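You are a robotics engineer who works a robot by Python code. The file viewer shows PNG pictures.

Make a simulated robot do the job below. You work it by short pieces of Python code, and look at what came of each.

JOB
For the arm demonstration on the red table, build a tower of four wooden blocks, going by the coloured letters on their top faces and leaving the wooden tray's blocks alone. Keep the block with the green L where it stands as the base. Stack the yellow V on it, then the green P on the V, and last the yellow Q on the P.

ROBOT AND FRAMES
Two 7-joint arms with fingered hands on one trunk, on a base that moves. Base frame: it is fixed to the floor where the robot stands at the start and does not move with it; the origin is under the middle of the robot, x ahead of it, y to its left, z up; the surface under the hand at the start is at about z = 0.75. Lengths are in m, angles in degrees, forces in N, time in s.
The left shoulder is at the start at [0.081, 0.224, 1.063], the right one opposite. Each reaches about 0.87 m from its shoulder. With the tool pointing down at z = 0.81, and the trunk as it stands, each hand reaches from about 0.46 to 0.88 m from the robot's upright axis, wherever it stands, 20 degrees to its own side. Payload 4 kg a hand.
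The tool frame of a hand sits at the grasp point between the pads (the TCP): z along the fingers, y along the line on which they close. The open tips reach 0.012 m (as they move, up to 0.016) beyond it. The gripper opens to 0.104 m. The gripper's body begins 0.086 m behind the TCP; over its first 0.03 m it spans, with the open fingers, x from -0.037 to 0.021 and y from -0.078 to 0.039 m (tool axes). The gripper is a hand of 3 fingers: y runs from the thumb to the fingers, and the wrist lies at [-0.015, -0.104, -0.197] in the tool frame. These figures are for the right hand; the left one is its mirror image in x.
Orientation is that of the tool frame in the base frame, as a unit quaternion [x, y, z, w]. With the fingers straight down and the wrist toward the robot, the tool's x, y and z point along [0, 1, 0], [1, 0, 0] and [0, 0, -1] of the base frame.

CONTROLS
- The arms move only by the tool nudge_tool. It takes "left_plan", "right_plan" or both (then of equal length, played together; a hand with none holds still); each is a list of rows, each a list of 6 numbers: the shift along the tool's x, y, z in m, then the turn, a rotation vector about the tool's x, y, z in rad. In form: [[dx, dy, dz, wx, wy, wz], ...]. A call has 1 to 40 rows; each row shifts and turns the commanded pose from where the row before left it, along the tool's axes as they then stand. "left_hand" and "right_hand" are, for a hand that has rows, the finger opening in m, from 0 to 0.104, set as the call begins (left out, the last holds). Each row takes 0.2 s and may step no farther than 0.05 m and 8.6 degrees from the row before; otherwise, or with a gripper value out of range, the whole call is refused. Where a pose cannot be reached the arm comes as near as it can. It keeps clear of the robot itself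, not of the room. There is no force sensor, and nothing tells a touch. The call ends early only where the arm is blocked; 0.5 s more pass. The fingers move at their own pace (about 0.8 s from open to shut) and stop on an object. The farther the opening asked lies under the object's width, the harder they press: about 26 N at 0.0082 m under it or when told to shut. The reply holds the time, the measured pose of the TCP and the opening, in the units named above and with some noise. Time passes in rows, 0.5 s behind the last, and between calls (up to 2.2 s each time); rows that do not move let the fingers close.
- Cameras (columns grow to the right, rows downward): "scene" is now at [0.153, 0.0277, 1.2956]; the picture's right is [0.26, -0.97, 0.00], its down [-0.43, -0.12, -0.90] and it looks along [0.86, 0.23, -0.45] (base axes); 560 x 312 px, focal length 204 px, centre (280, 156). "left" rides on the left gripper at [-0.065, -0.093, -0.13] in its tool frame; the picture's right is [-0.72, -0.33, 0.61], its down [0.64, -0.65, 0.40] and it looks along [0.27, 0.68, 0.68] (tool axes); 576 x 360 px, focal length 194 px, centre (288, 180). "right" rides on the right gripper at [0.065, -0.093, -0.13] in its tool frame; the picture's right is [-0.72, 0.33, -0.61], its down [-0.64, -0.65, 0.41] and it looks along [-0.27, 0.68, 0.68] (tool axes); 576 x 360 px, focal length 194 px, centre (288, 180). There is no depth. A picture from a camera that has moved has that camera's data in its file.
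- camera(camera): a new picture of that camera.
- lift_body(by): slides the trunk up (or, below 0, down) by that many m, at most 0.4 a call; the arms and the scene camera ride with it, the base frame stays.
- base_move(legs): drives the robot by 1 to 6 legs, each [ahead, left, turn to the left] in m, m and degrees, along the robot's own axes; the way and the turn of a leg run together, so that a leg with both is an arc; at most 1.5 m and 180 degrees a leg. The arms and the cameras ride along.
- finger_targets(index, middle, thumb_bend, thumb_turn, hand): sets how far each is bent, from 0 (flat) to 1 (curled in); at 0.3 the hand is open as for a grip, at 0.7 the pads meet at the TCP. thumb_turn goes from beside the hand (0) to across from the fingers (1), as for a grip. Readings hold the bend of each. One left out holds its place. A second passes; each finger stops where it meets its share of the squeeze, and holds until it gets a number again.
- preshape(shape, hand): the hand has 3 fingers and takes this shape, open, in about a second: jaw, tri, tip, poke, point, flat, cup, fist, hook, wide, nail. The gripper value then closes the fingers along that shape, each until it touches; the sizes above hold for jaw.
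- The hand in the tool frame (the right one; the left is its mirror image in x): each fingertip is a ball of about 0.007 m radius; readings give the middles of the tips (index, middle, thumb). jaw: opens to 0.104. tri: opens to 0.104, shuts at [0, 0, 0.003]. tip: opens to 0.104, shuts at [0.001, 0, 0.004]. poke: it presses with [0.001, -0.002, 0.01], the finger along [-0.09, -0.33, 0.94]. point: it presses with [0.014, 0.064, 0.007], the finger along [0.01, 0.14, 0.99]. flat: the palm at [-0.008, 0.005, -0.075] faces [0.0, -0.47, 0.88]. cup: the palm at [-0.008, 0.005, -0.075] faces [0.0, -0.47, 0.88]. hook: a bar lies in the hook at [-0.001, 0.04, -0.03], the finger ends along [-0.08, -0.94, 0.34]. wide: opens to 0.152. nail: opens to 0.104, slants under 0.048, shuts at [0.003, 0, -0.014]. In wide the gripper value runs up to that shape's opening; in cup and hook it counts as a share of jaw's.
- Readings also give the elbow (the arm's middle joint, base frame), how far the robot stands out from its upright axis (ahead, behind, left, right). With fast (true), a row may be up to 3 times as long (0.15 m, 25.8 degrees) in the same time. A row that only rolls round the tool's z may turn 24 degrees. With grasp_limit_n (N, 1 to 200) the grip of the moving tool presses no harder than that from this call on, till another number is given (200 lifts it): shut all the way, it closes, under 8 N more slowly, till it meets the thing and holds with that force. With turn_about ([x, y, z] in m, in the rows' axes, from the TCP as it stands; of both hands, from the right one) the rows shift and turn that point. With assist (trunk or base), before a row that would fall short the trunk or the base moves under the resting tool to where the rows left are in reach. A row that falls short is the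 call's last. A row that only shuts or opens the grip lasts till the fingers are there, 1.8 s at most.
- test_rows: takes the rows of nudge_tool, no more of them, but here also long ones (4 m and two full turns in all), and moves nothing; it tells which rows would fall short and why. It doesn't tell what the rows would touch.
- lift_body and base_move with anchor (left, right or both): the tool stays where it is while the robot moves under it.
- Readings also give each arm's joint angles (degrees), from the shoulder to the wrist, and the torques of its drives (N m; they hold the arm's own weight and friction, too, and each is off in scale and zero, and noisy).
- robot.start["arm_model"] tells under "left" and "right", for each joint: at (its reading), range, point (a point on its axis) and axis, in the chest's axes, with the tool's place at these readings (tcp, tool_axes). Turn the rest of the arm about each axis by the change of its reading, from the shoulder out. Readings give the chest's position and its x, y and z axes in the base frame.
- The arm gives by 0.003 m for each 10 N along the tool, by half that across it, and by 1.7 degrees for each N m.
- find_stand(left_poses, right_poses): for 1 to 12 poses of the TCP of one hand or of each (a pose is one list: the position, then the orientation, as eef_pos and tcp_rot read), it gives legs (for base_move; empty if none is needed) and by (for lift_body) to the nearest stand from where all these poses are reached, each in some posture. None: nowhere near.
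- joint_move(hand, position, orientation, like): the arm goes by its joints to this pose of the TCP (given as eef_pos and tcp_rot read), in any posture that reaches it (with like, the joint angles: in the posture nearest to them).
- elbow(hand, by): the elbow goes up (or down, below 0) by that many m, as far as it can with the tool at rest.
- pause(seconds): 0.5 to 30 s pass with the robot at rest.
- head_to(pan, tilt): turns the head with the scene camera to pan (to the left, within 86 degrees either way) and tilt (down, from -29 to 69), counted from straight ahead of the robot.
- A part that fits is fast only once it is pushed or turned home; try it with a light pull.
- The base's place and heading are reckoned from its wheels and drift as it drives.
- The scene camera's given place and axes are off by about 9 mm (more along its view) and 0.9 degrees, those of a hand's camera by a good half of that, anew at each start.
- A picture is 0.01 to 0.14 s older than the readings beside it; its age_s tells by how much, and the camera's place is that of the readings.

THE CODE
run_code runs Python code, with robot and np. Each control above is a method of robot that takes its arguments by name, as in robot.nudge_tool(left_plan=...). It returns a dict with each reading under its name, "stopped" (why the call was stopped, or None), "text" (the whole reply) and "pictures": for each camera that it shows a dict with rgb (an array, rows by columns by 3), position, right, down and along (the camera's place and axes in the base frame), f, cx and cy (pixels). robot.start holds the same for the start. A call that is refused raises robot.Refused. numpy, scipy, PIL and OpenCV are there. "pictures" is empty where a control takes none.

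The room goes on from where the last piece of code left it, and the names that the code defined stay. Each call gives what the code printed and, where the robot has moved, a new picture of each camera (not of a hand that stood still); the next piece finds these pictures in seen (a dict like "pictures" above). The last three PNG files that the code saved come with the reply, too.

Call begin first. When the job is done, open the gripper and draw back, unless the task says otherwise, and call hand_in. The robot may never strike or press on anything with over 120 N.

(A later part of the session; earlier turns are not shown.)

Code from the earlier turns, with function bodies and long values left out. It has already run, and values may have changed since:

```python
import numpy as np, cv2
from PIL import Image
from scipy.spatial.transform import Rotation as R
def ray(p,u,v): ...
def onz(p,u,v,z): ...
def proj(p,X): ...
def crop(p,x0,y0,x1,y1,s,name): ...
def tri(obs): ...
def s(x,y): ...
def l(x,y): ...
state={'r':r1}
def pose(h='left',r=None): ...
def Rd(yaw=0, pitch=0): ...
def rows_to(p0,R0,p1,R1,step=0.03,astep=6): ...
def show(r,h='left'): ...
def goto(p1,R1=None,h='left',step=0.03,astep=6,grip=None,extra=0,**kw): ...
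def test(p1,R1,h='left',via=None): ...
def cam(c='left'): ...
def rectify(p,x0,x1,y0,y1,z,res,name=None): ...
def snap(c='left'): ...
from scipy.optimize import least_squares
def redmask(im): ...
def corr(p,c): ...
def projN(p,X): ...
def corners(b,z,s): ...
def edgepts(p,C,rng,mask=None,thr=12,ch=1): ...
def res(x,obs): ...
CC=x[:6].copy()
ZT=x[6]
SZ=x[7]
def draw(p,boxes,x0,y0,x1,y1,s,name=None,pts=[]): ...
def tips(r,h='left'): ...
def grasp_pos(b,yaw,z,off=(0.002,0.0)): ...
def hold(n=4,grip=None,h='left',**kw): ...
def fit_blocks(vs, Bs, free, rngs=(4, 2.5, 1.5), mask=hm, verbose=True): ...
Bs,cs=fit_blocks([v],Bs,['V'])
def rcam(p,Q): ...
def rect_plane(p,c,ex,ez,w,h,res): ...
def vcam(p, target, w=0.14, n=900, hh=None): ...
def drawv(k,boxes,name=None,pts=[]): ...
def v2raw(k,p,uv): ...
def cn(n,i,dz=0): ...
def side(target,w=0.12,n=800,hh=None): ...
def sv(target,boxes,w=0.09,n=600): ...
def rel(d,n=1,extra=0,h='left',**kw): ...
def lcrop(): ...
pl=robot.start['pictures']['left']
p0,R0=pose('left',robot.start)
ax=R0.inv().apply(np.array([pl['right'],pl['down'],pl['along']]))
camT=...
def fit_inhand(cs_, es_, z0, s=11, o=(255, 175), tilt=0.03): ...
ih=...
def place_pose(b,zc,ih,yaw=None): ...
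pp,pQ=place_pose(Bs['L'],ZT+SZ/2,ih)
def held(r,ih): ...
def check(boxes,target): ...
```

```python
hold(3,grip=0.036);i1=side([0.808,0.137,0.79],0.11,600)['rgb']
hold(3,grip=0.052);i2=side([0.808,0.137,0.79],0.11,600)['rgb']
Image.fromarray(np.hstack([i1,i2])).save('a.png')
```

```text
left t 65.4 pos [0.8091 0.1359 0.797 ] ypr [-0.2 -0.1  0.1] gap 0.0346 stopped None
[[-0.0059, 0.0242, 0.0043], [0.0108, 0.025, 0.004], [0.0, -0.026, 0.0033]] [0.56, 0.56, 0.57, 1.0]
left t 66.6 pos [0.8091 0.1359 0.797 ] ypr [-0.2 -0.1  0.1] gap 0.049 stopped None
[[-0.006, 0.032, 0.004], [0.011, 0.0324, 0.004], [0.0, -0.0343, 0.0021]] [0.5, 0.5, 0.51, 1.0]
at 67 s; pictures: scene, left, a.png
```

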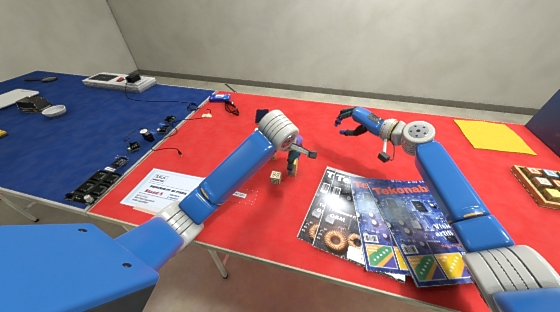

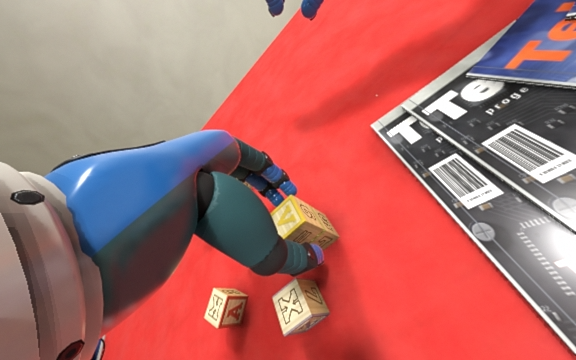

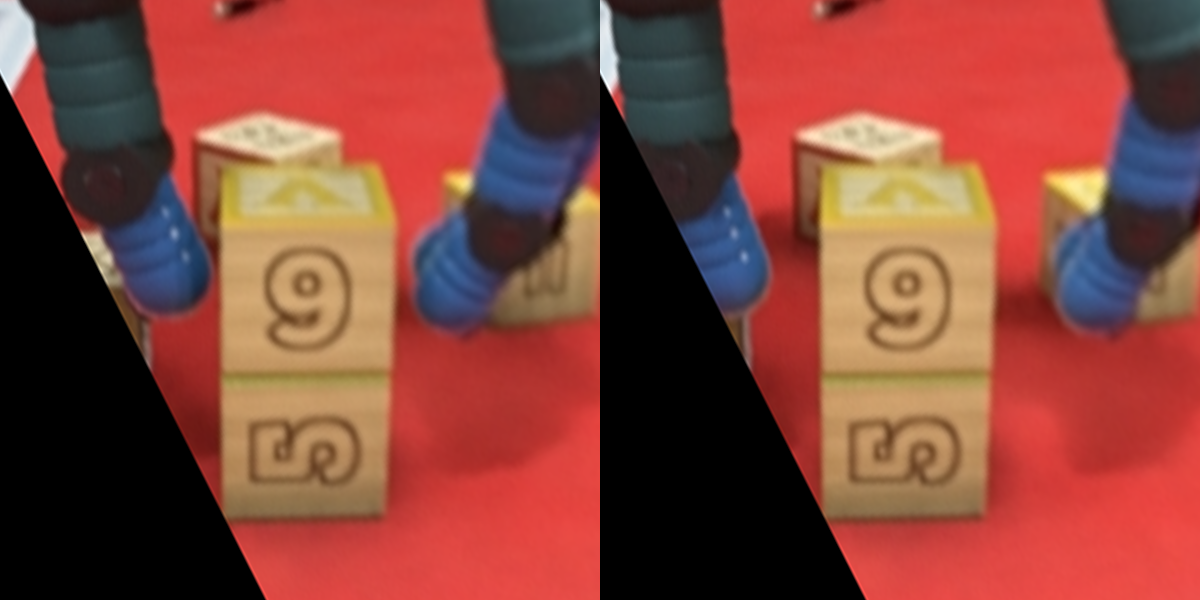

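```python
rel([0,0,0.06],5)
gp,gQ=grasp_pos(Bs['P'],Bs['P'][2],0.7675,off=(0.003,-0.001))
goto([gp[0],gp[1],0.857],gQ,step=0.03)
r=goto(gp+[0,0,0.04],gQ,step=0.015,extra=1)
v=snap()
Bs['V']=np.r_[Bs['L'][:3],ZT+SZ]
draw(corr(v,CC),[(b[:3],b[3]) for b in Bs.values()],240,160,400,320,5,'a.png',tips(r))
k=side([0.957,0.214,0.785],0.12,700);drawv(k,[(Bs['P'][:3],ZT)],'b.png',tips(r));
```

```text
left t 68.0 pos [0.8107 0.1356 0.8588] ypr [-0.2 -0.1  0.1] gap 0.049 stopped None
[[-0.006, 0.032, 0.004], [0.011, 0.0324, 0.004], [0.0, -0.0343, 0.0021]] [0.5, 0.5, 0.51, 1.0]
left t 69.6 pos [0.9558 0.2115 0.8566] ypr [ 4.8  0.3 -0.2] gap 0.0486 stopped None
left t 70.7 pos [0.9593 0.2112 0.8071] ypr [ 4.8 -0.2 -0.1] gap 0.0486 stopped None
at 71 s; pictures: scene, left, a.png, b.png
```

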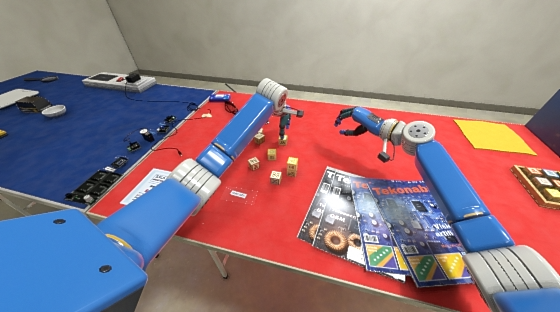

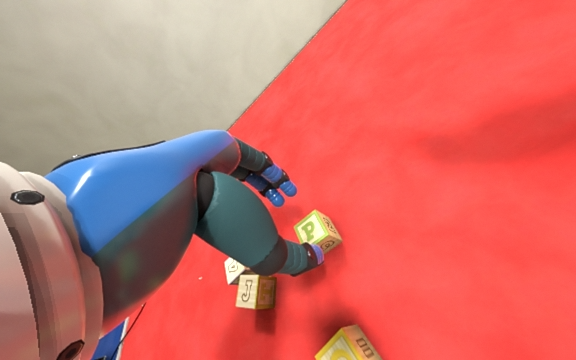

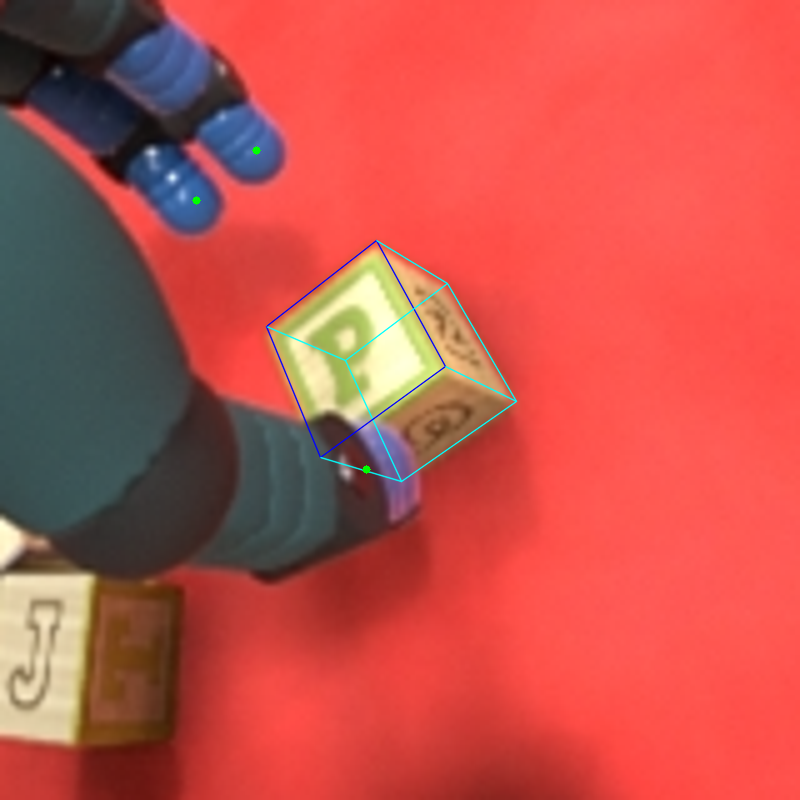

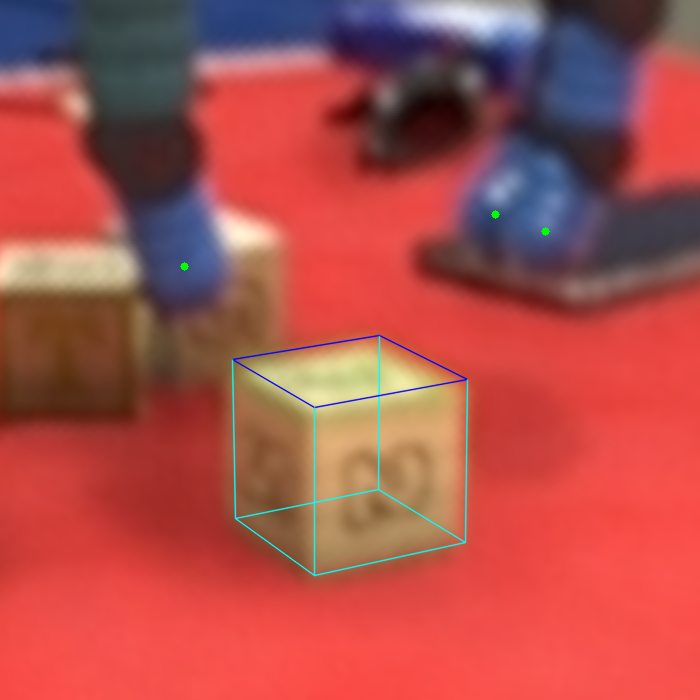

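```python
r=goto(gp,gQ,step=0.007,extra=2)
if np.linalg.norm(pose()[0]-gp)>0.0017: r=goto(gp,gQ,step=0.007,extra=1)
T=[0.957,0.214,0.78];bx=[(Bs['P'][:3],ZT)]
ims=[sv(T,bx,0.08,450)];lv=[lcrop()]
r=hold(7,grip=0.0,grasp_limit_n=4);zg=pose()[0][2]
ims.append(sv(T,bx,0.08,450));lv.append(lcrop())
rel([0,0,0.006],2,5);ims.append(sv(T,bx,0.08,450));lv.append(lcrop())
Image.fromarray(np.vstack([np.hstack([i[:450,:450] for i in ims]),np.hstack(lv)])).save('a.png')
```

```text
left t 72.4 pos [0.9583 0.2137 0.7655] ypr [ 4.8 -0.1 -0.1] gap 0.0486 stopped None
left t 72.9 pos [0.9578 0.2105 0.7694] ypr [4.8 0.  0.5] gap 0.0486 stopped None
left t 75.5 pos [0.9578 0.2107 0.7692] ypr [4.8 0.  0.5] gap 0.0238 stopped None
[[-0.0064, 0.0195, 0.0044], [0.0114, 0.019, 0.004], [0.0002, -0.0222, 0.0029]] [0.6, 0.61, 0.61, 1.0]
left t 77.0 pos [0.9573 0.2099 0.774 ] ypr [4.8 0.  0.5] gap 0.0238 stopped None
[[-0.0064, 0.0195, 0.0044], [0.0114, 0.019, 0.004], [0.0002, -0.0222, 0.0029]] [0.6, 0.61, 0.61, 1.0]
at 77 s; pictures: scene, left, a.png
```

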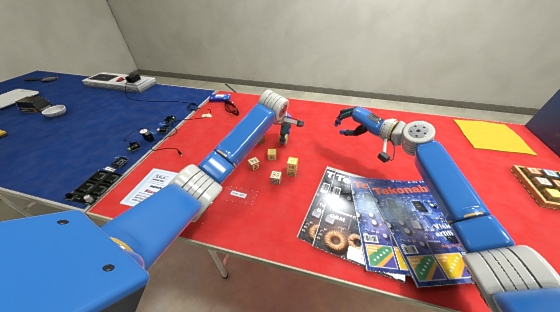

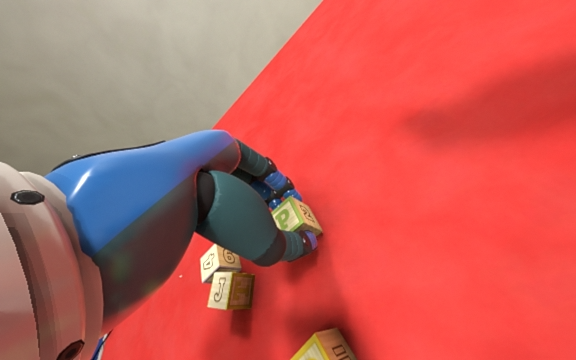

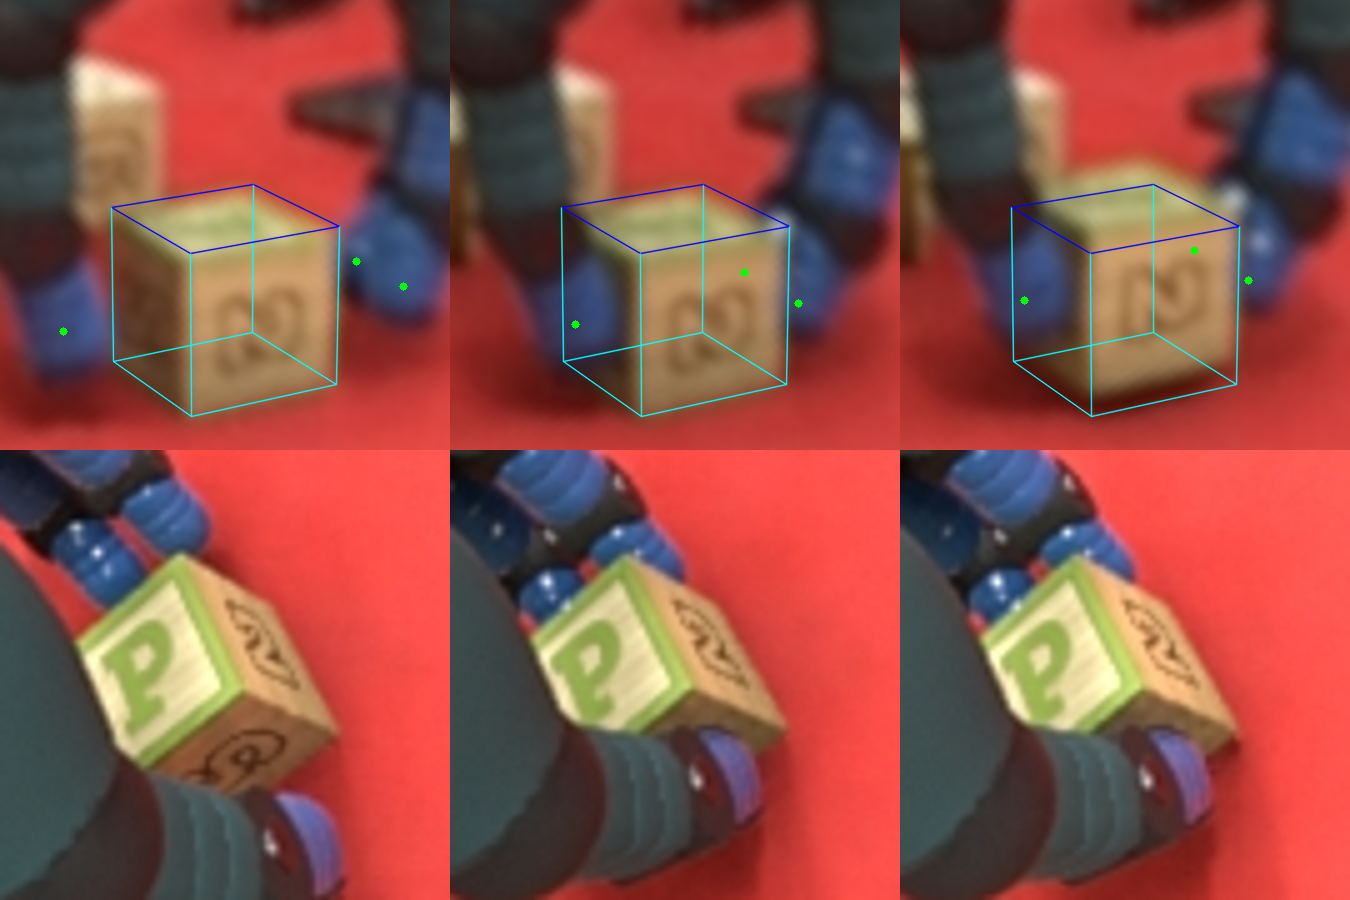

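```python
lv=[]
hold(8);lv.append(lcrop())
r=rel([0,0,0.012],3);lv.append(lcrop())
if r['left_finger_gap']>0.022:
    r=goto([0.90,0.136,0.79],Rd(3),step=0.008);lv.append(lcrop())
Image.fromarray(np.hstack(lv)).save('a.png')
v=snap();crop(v,255,175,345,265,11,'b.png')
```

```text
left t 78.7 pos [0.9572 0.2099 0.7739] ypr [4.8 0.  0.5] gap 0.0253 stopped None
[[-0.0064, 0.0195, 0.0044], [0.0114, 0.019, 0.004], [-0.0008, -0.0221, 0.0029]] [0.6, 0.61, 0.59, 1.0]
left t 79.8 pos [0.9589 0.2092 0.7858] ypr [4.8 0.  0.5] gap 0.0253 stopped None
[[-0.0064, 0.0195, 0.0044], [0.0114, 0.019, 0.004], [-0.0008, -0.0221, 0.0029]] [0.6, 0.61, 0.6, 1.0]
left t 82.6 pos [0.8993 0.1355 0.7915] ypr [ 3.3  0.4 -0.1] gap 0.0241 stopped None
at 83 s; pictures: scene, left, a.png, b.png
```

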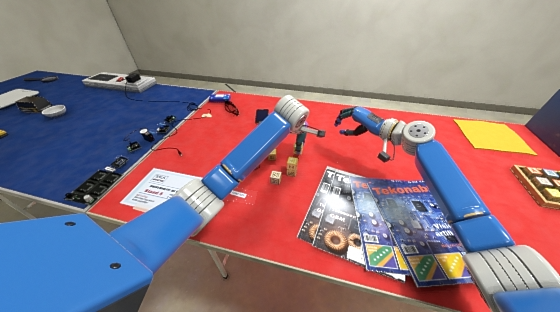

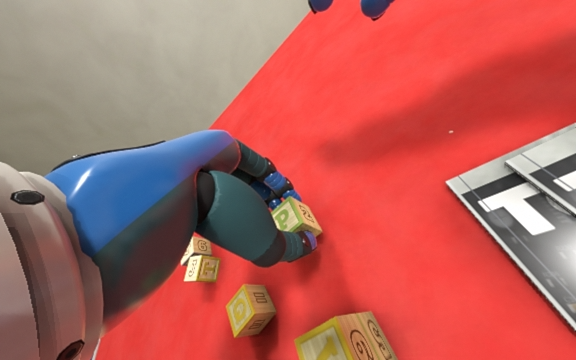

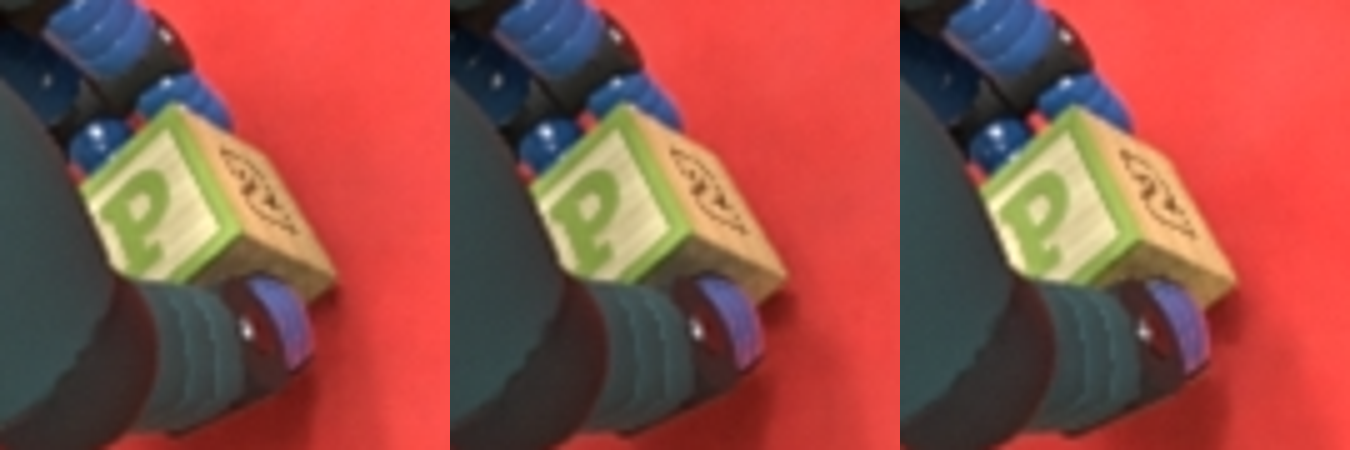

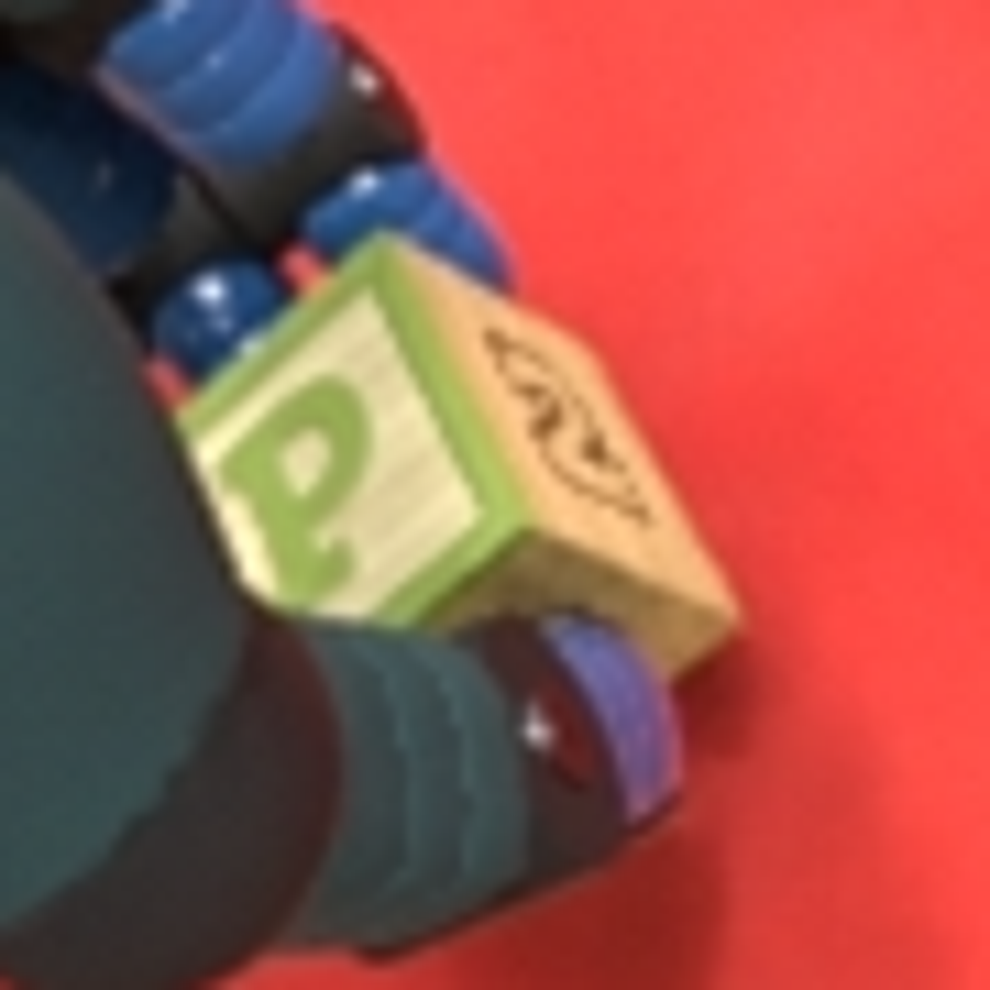

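```python
ih=fit_inhand([((-1,1,-1),(385,228)),((-1,-1,-1),(530,527)),((-1,-1,1),(742,618)),((-1,1,1),(590,342))],
 [((-1,1,-1),(1,1,-1),(178,412)),((-1,-1,-1),(1,-1,-1),(415,630)),((-1,-1,1),(1,-1,1),(672,683))],0.7682-(ZT-SZ/2)+0.0008)
pp,pQ=place_pose(Bs['L'],ZT+0.030+SZ/2,ih);print(pp)
lv=[lcrop()]
r=goto([0.895,0.134,0.815],pQ,step=0.005);lv.append(lcrop())
if r['left_finger_gap']>0.022:
    r=goto([0.88,0.134,pp[2]+0.011],pQ,step=0.005);lv.append(lcrop())
print(r['left_fingertips'],r['left_bend'])
Image.fromarray(np.hstack(lv)).save('a.png')
v=snap();crop(v,255,175,345,265,11,'b.png')
```

```text
in hand [ 0.0052 -0.0018  0.0032] [-0.6 -0.7 -1.1] res [-0.8 -0.2  0.6  0.4  1.2  0.9 -0.2  0.2  0.4  0.8  0.5  0.9 -0.4 -0.4]
[0.81007495 0.13252688 0.82957962]
left t 83.9 pos [0.8949 0.1342 0.8146] ypr [ 2.4 -0.2  0. ] gap 0.0241 stopped None
left t 85.6 pos [0.8799 0.1341 0.8406] ypr [ 1.9 -0.1 -0.1] gap 0.0241 stopped None
[[-0.0062, 0.0196, 0.0042], [0.0114, 0.019, 0.004], [-0.0003, -0.0222, 0.0032]] [0.6, 0.61, 0.6, 1.0]
at 86 s; pictures: scene, left, a.png, b.png
```

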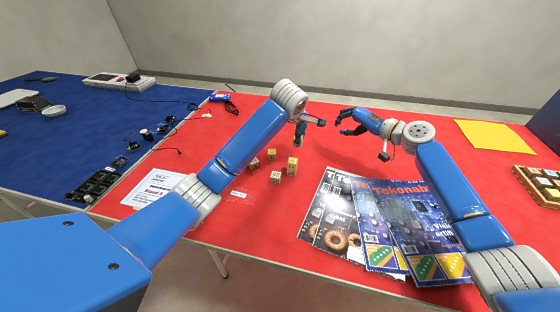

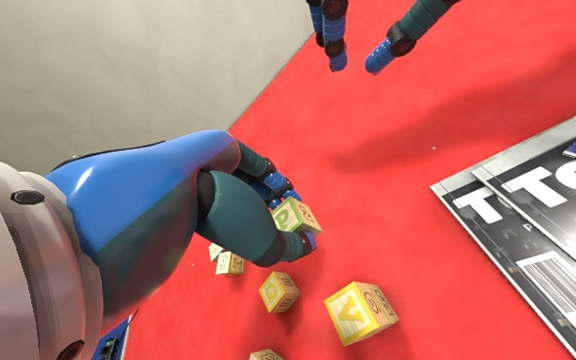

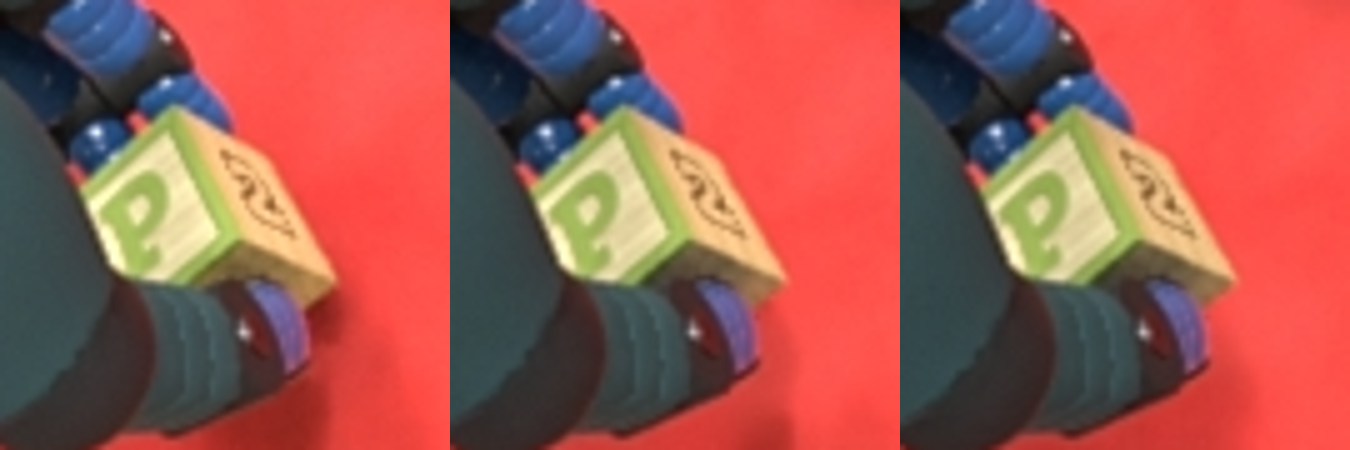

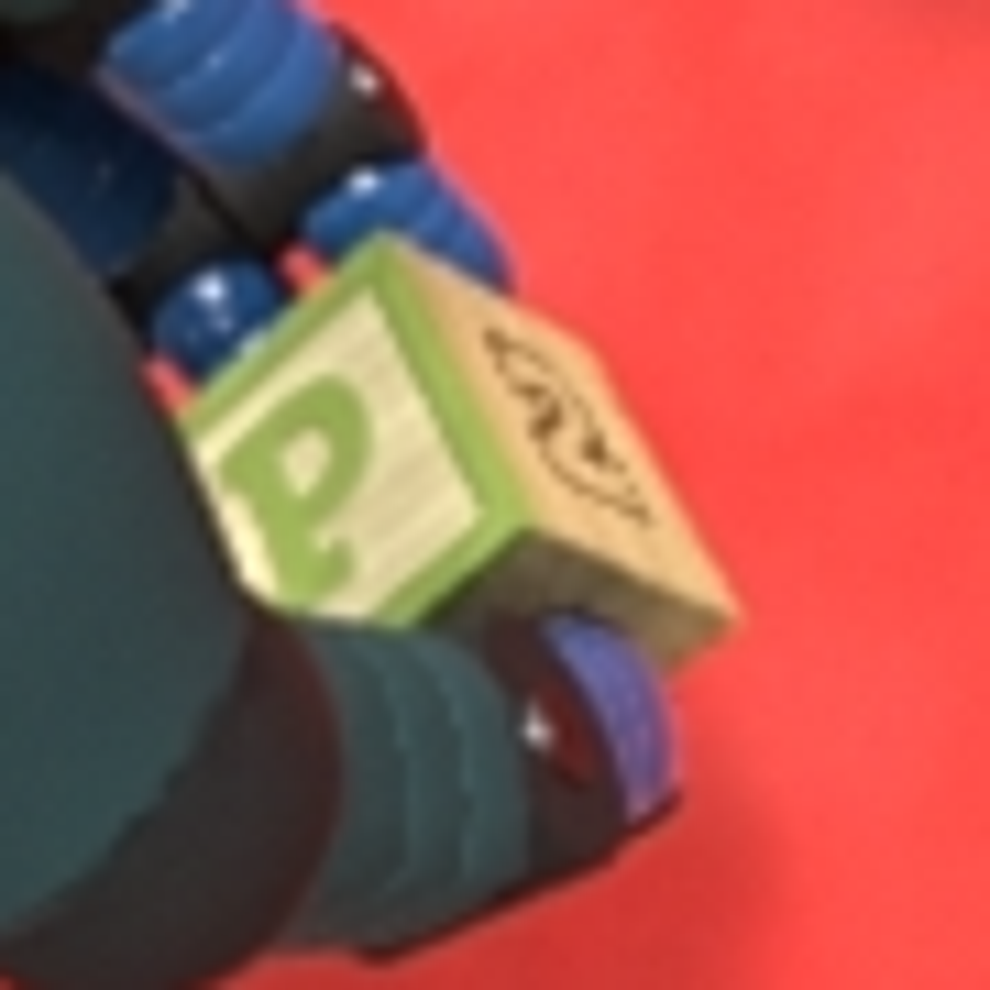

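```python
Bs['V']=np.r_[Bs['L'][:3],ZT+0.030]
r=goto(pp+[0,0,0.010],pQ,step=0.007,extra=1)
v,k=check([(Bs['L'][:3],ZT),(Bs['V'][:3],Bs['V'][3])],[0.808,0.137,0.81])
```

```text
left t 88.2 pos [0.8094 0.1345 0.8395] ypr [ 1.9 -0.1 -0.1] gap 0.0241 stopped None
held [0.8074 0.1396 3.0795 0.8511]
at 88 s; pictures: scene, left, a.png, b.png
```

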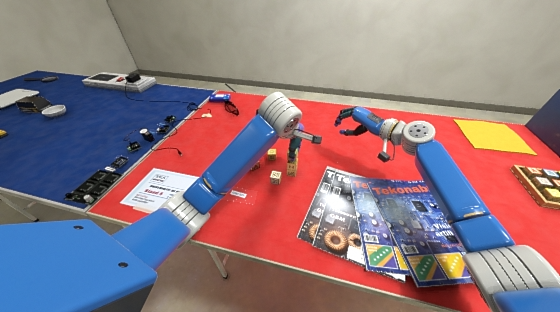

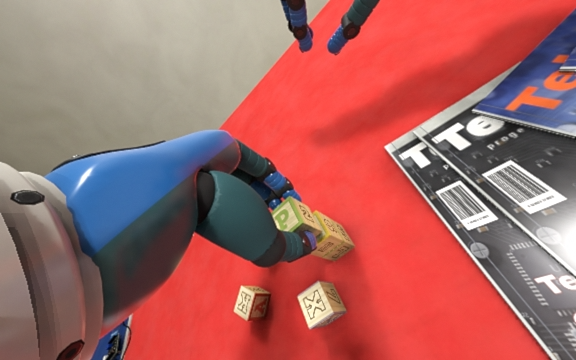

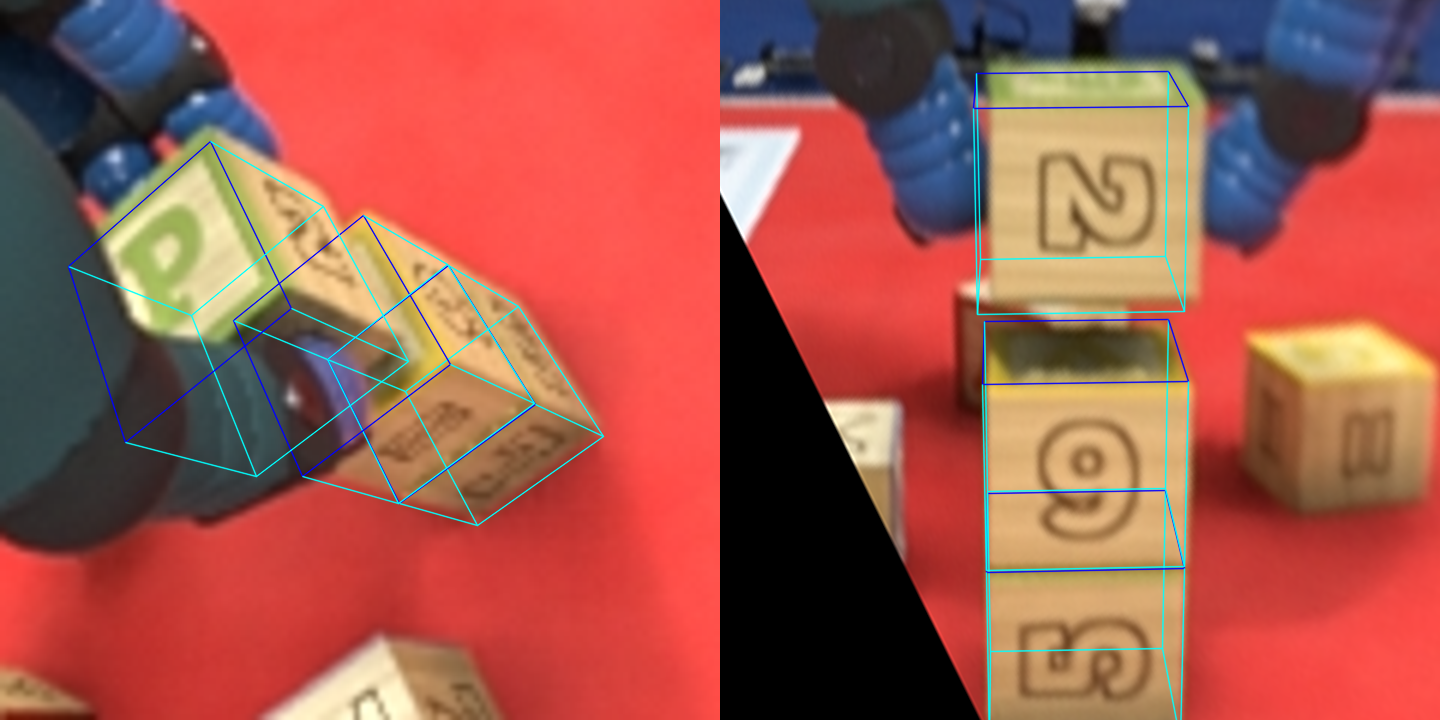

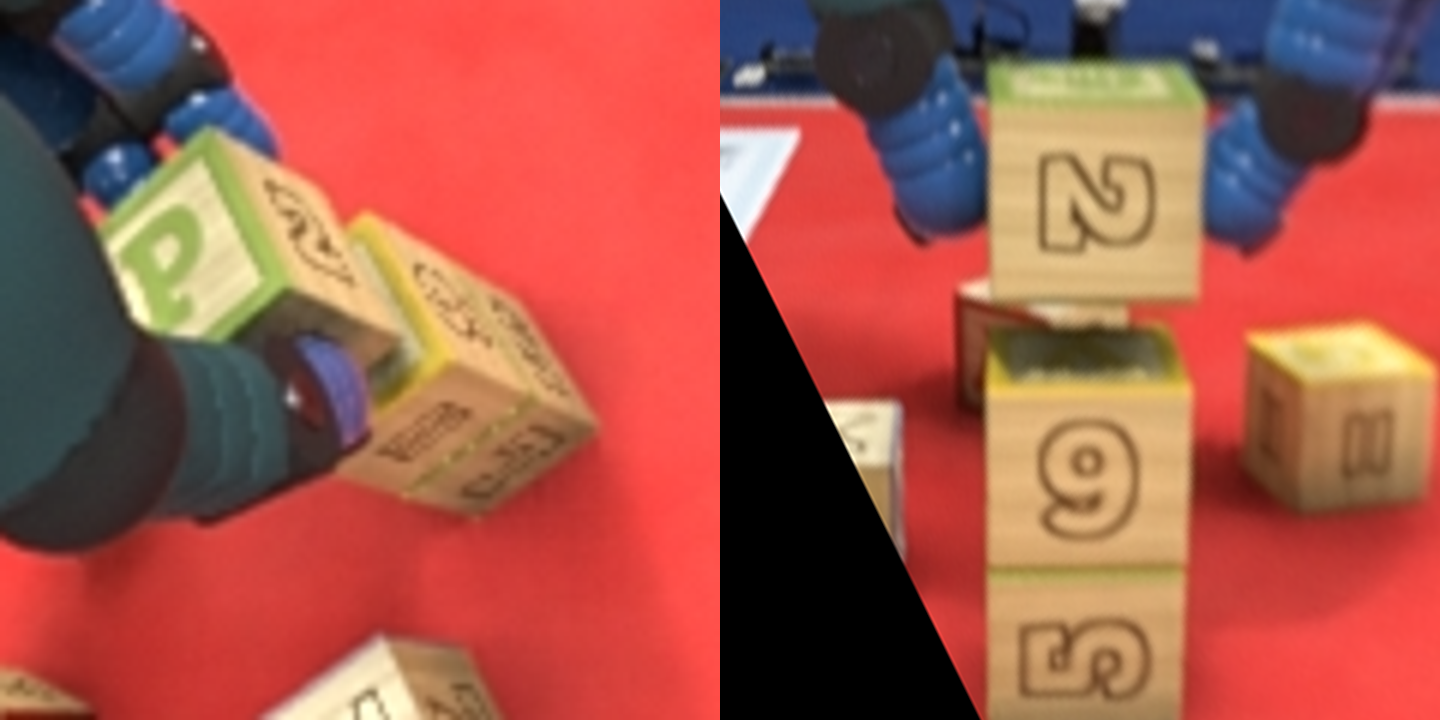

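```python
r=rel([-0.0008,-0.0005,-0.008],3,1)
v,k=check([(Bs['L'][:3],ZT),(Bs['V'][:3],Bs['V'][3])],[0.808,0.137,0.81])
```

```text
left t 89.1 pos [0.809  0.1319 0.8321] ypr [ 1.9 -0.1 -0.1] gap 0.0236 stopped None
[[-0.0057, 0.0201, 0.0039], [0.0114, 0.019, 0.004], [-0.0003, -0.0222, 0.0032]] [0.6, 0.61, 0.61, 1.0]
held [0.807  0.137  3.0795 0.8437]
at 89 s; pictures: scene, left, a.png, b.png
```

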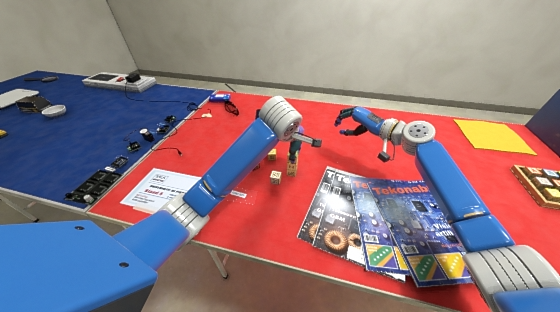

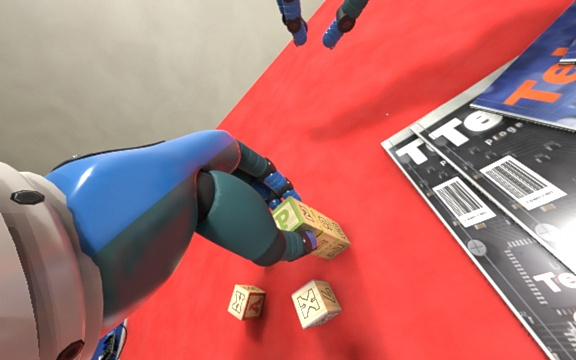

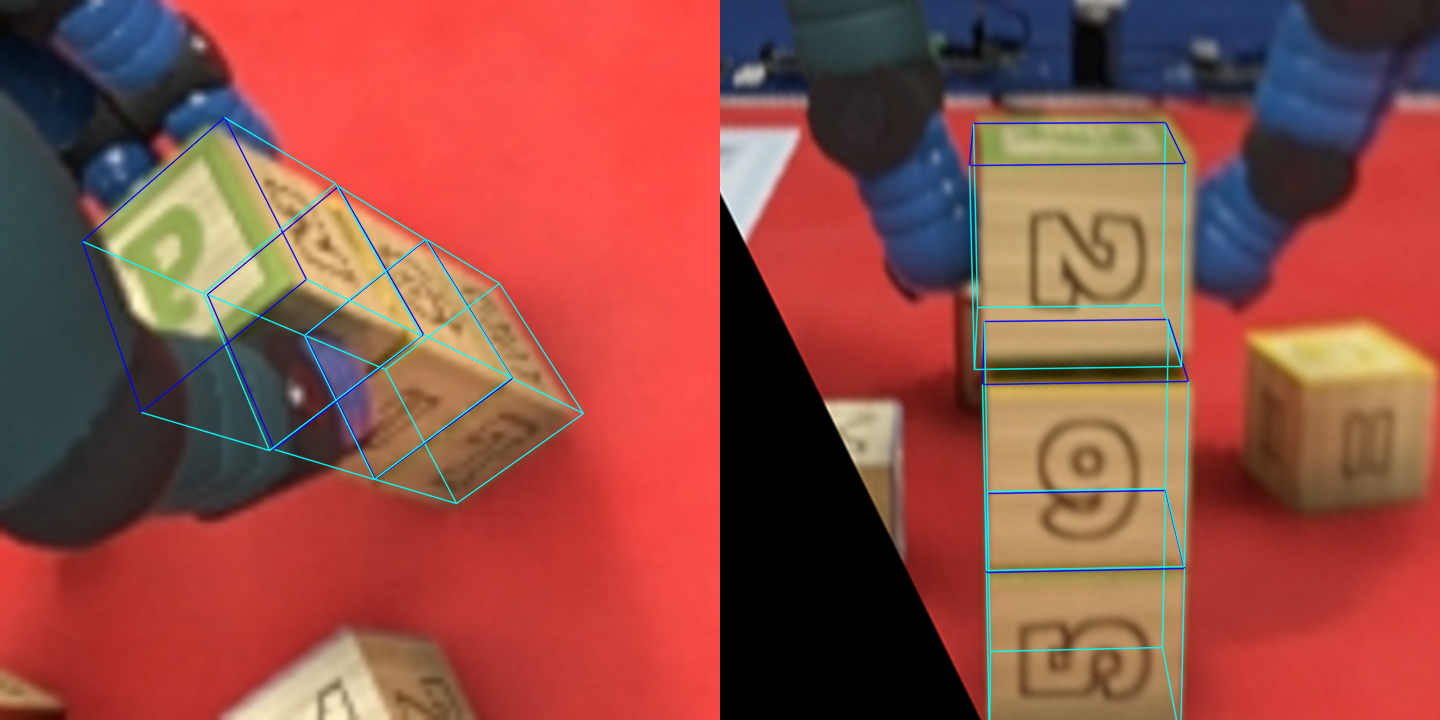

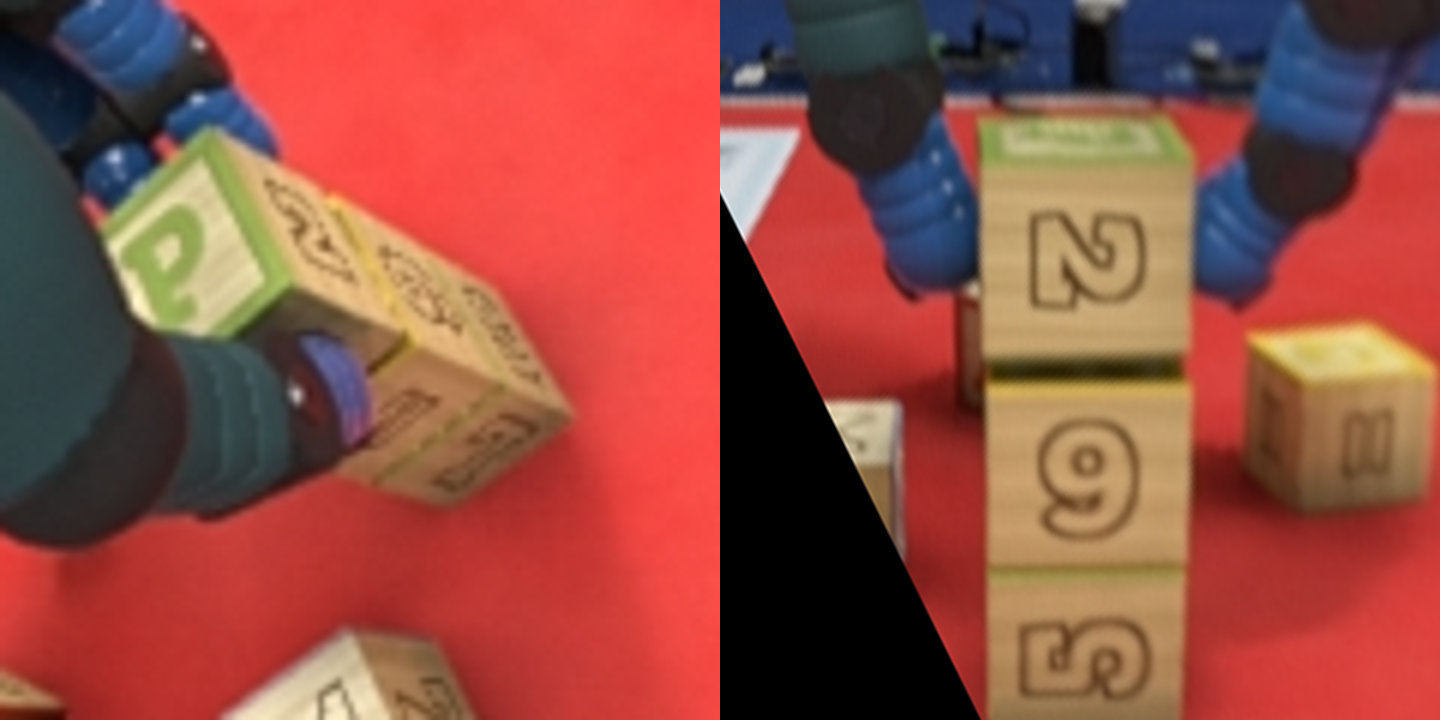

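```python
r=rel([0.0003,0.0003,-0.0033],3,1)
v,k=check([(Bs['L'][:3],ZT),(Bs['V'][:3],Bs['V'][3])],[0.808,0.137,0.81])
```

```text
left t 90.1 pos [0.8108 0.1323 0.8284] ypr [ 1.9 -0.1  0.1] gap 0.0236 stopped None
[[-0.0057, 0.0201, 0.0039], [0.0114, 0.019, 0.004], [-0.0003, -0.0222, 0.0032]] [0.6, 0.61, 0.61, 1.0]
held [0.8088 0.1374 3.0776 0.84  ]
at 90 s; pictures: scene, left, a.png, b.png
```

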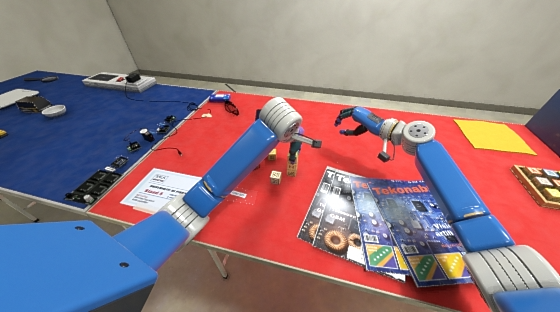

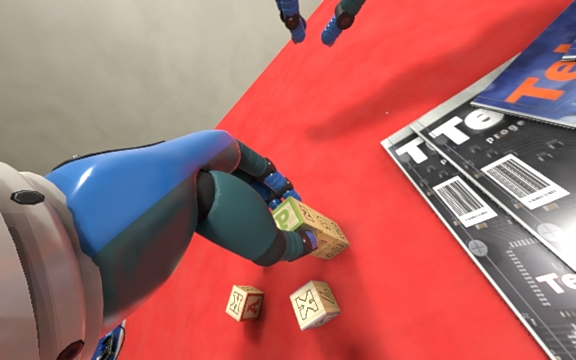

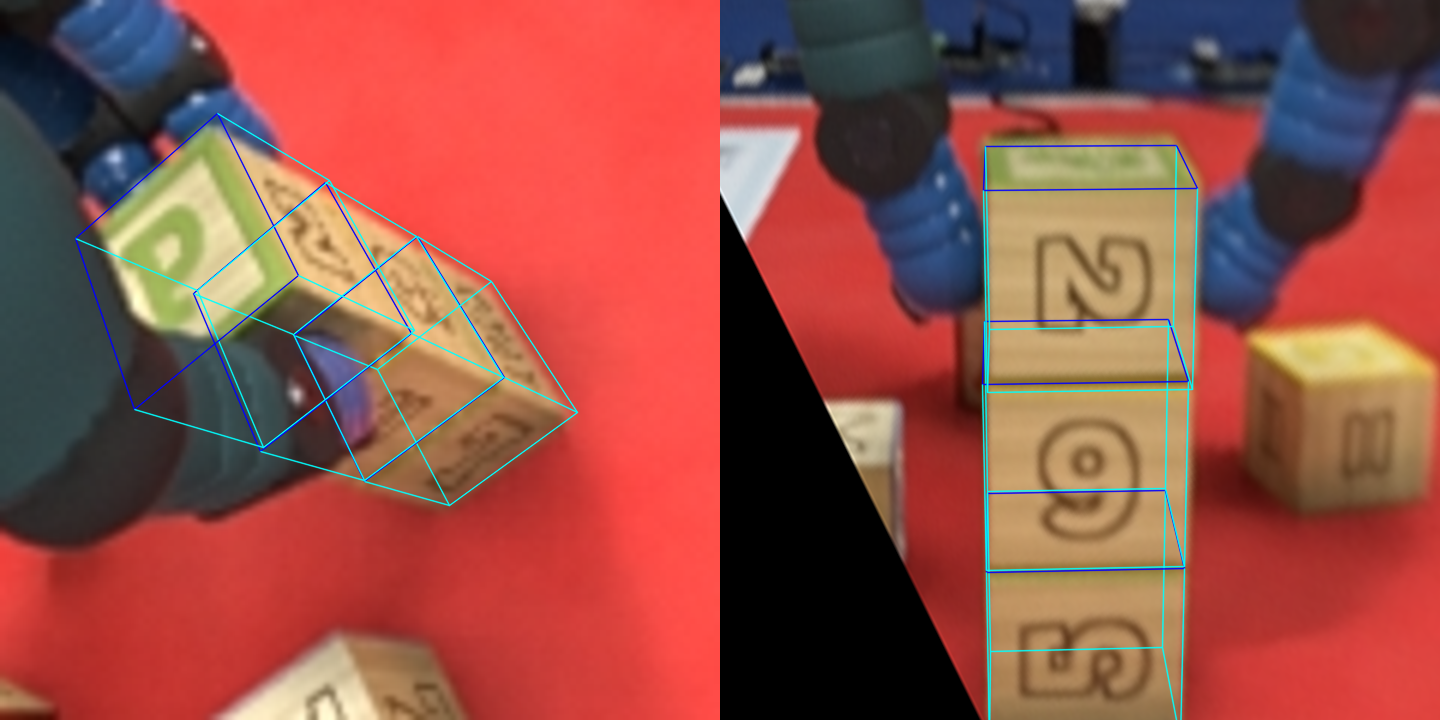

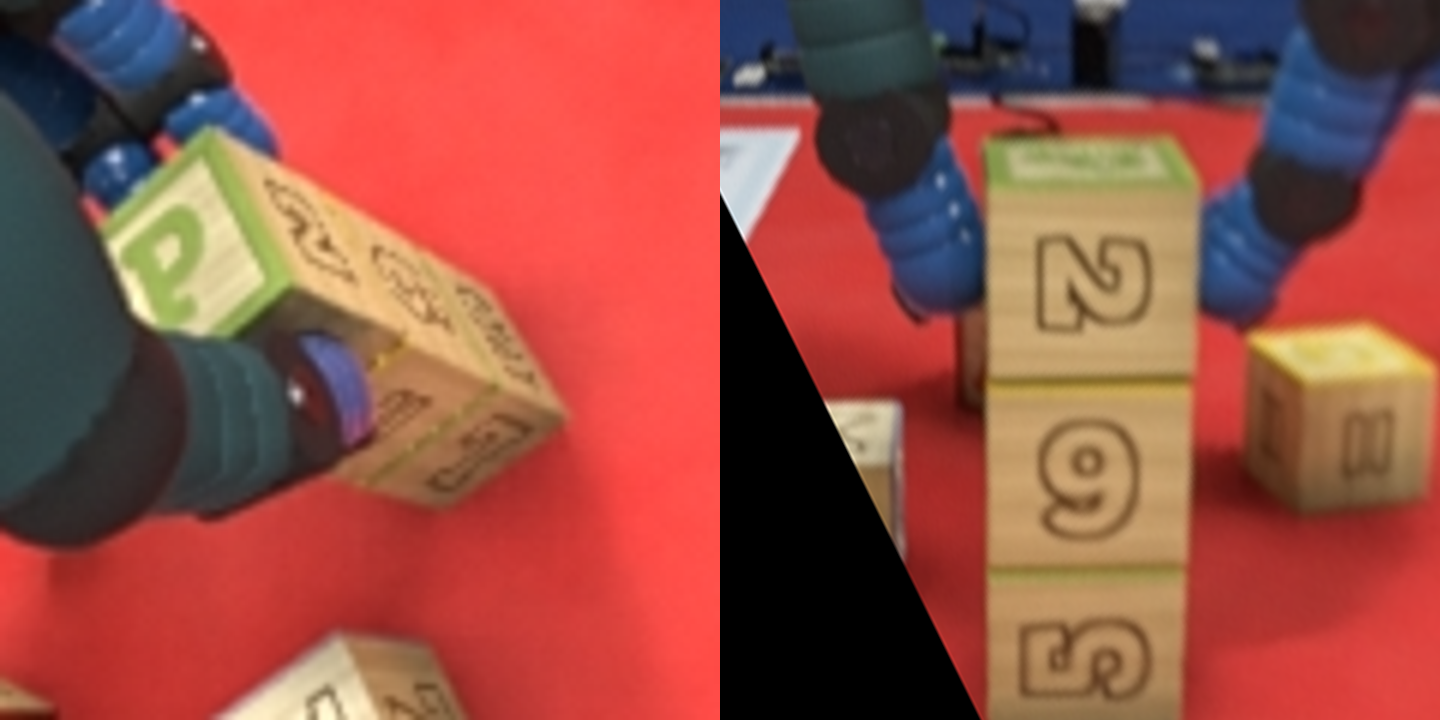

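```python
hold(3,grip=0.036);i1=side([0.808,0.137,0.805],0.13,600)['rgb']
hold(3,grip=0.052);i2=side([0.808,0.137,0.805],0.13,600)['rgb']
Image.fromarray(np.hstack([i1,i2])).save('a.png')
# clearance of the hand's parts to the tower for grasps of Q
tw=Bs['L'][:2]
for yaw in (18.2,-71.8):
    gp,gQ=grasp_pos(Bs['Q'],yaw,0.7675,off=(0.002,-0.001))
    print(yaw,'cam',(gp+gQ.apply([-.065,-.093,-.13])).round(3),'thumb',(gp+gQ.apply([0,-.034,0])).round(3),'tower in tool',gQ.inv().apply(np.r_[tw,0.8415]-gp).round(3))
```

```text
left t 91.5 pos [0.8108 0.1322 0.8285] ypr [ 1.9 -0.1 -0.1] gap 0.0368 stopped None
[[-0.0063, 0.0251, 0.0043], [0.0111, 0.024, 0.0036], [0.0003, -0.0263, 0.0027]] [0.56, 0.57, 0.55, 1.0]
left t 92.7 pos [0.8108 0.1322 0.8285] ypr [ 1.9 -0.1 -0.1] gap 0.0517 stopped None
[[-0.0064, 0.0326, 0.0034], [0.0099, 0.035, 0.0038], [-0.0002, -0.0346, 0.0025]] [0.5, 0.5, 0.5, 1.0]
18.2 cam [0.795 0.135 0.898] thumb [0.831 0.216 0.768] tower in tool [-0.067 -0.08  -0.074]
-71.8 cam [0.769 0.294 0.898] thumb [0.85  0.258 0.768] tower in tool [-0.077  0.068 -0.074]
at 93 s; pictures: scene, left, a.png
```

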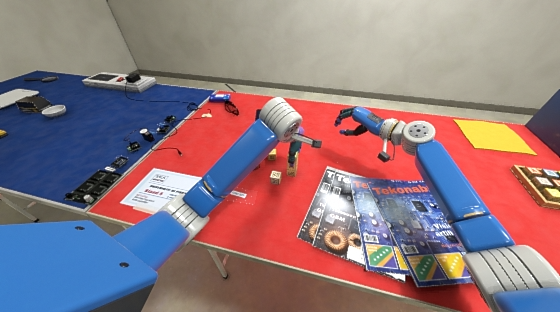

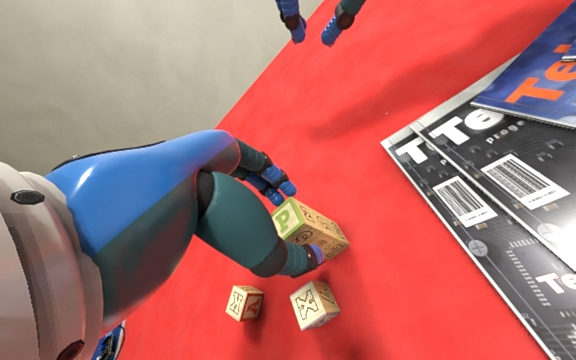

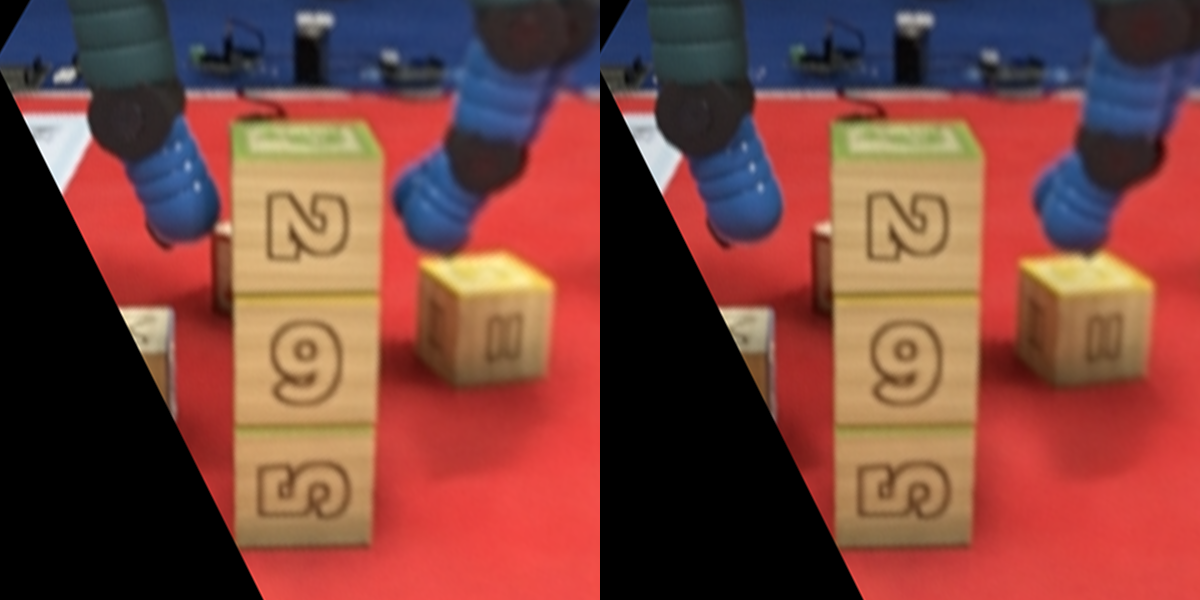

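```python
rel([0,0,0.06],5)
Bs['P']=np.r_[Bs['L'][:3],ZT+0.060]
gp,gQ=grasp_pos(Bs['Q'],Bs['Q'][2]-90,0.7675,off=(0.0025,-0.001))
test(gp,gQ,via=[([gp[0],gp[1],0.888],gQ)])
goto([gp[0],gp[1],0.888],gQ,step=0.02,astep=5)
r=goto(gp+[0,0,0.045],gQ,step=0.012,extra=1)
v=snap()
draw(corr(v,CC),[(b[:3],b[3]) for b in Bs.values()],240,100,480,320,4,'a.png',tips(r))
k=side([0.85,0.2,0.83],0.22,900);drawv(k,[(Bs['Q'][:3],ZT)],'b.png',tips(r));
```

```text
left t 94.2 pos [0.8101 0.1329 0.8886] ypr [ 1.9 -0.1 -0.1] gap 0.0517 stopped None
[[-0.0064, 0.0326, 0.0034], [0.0099, 0.035, 0.0038], [-0.0002, -0.0346, 0.0025]] [0.5, 0.5, 0.5, 1.0]
every row is in reach
left fingertips at the last pose, as now bent (base frame): [[0.863, 0.193, 0.762], [0.88, 0.198, 0.762], [0.848, 0.259, 0.763]]
left t 97.7 pos [0.8588 0.2265 0.8869] ypr [-72.1  -0.1   0. ] gap 0.0517 stopped None
left t 99.6 pos [0.8594 0.2258 0.8135] ypr [-71.8   0.1  -0.1] gap 0.0517 stopped None
at 100 s; pictures: scene, left, a.png, b.png
```

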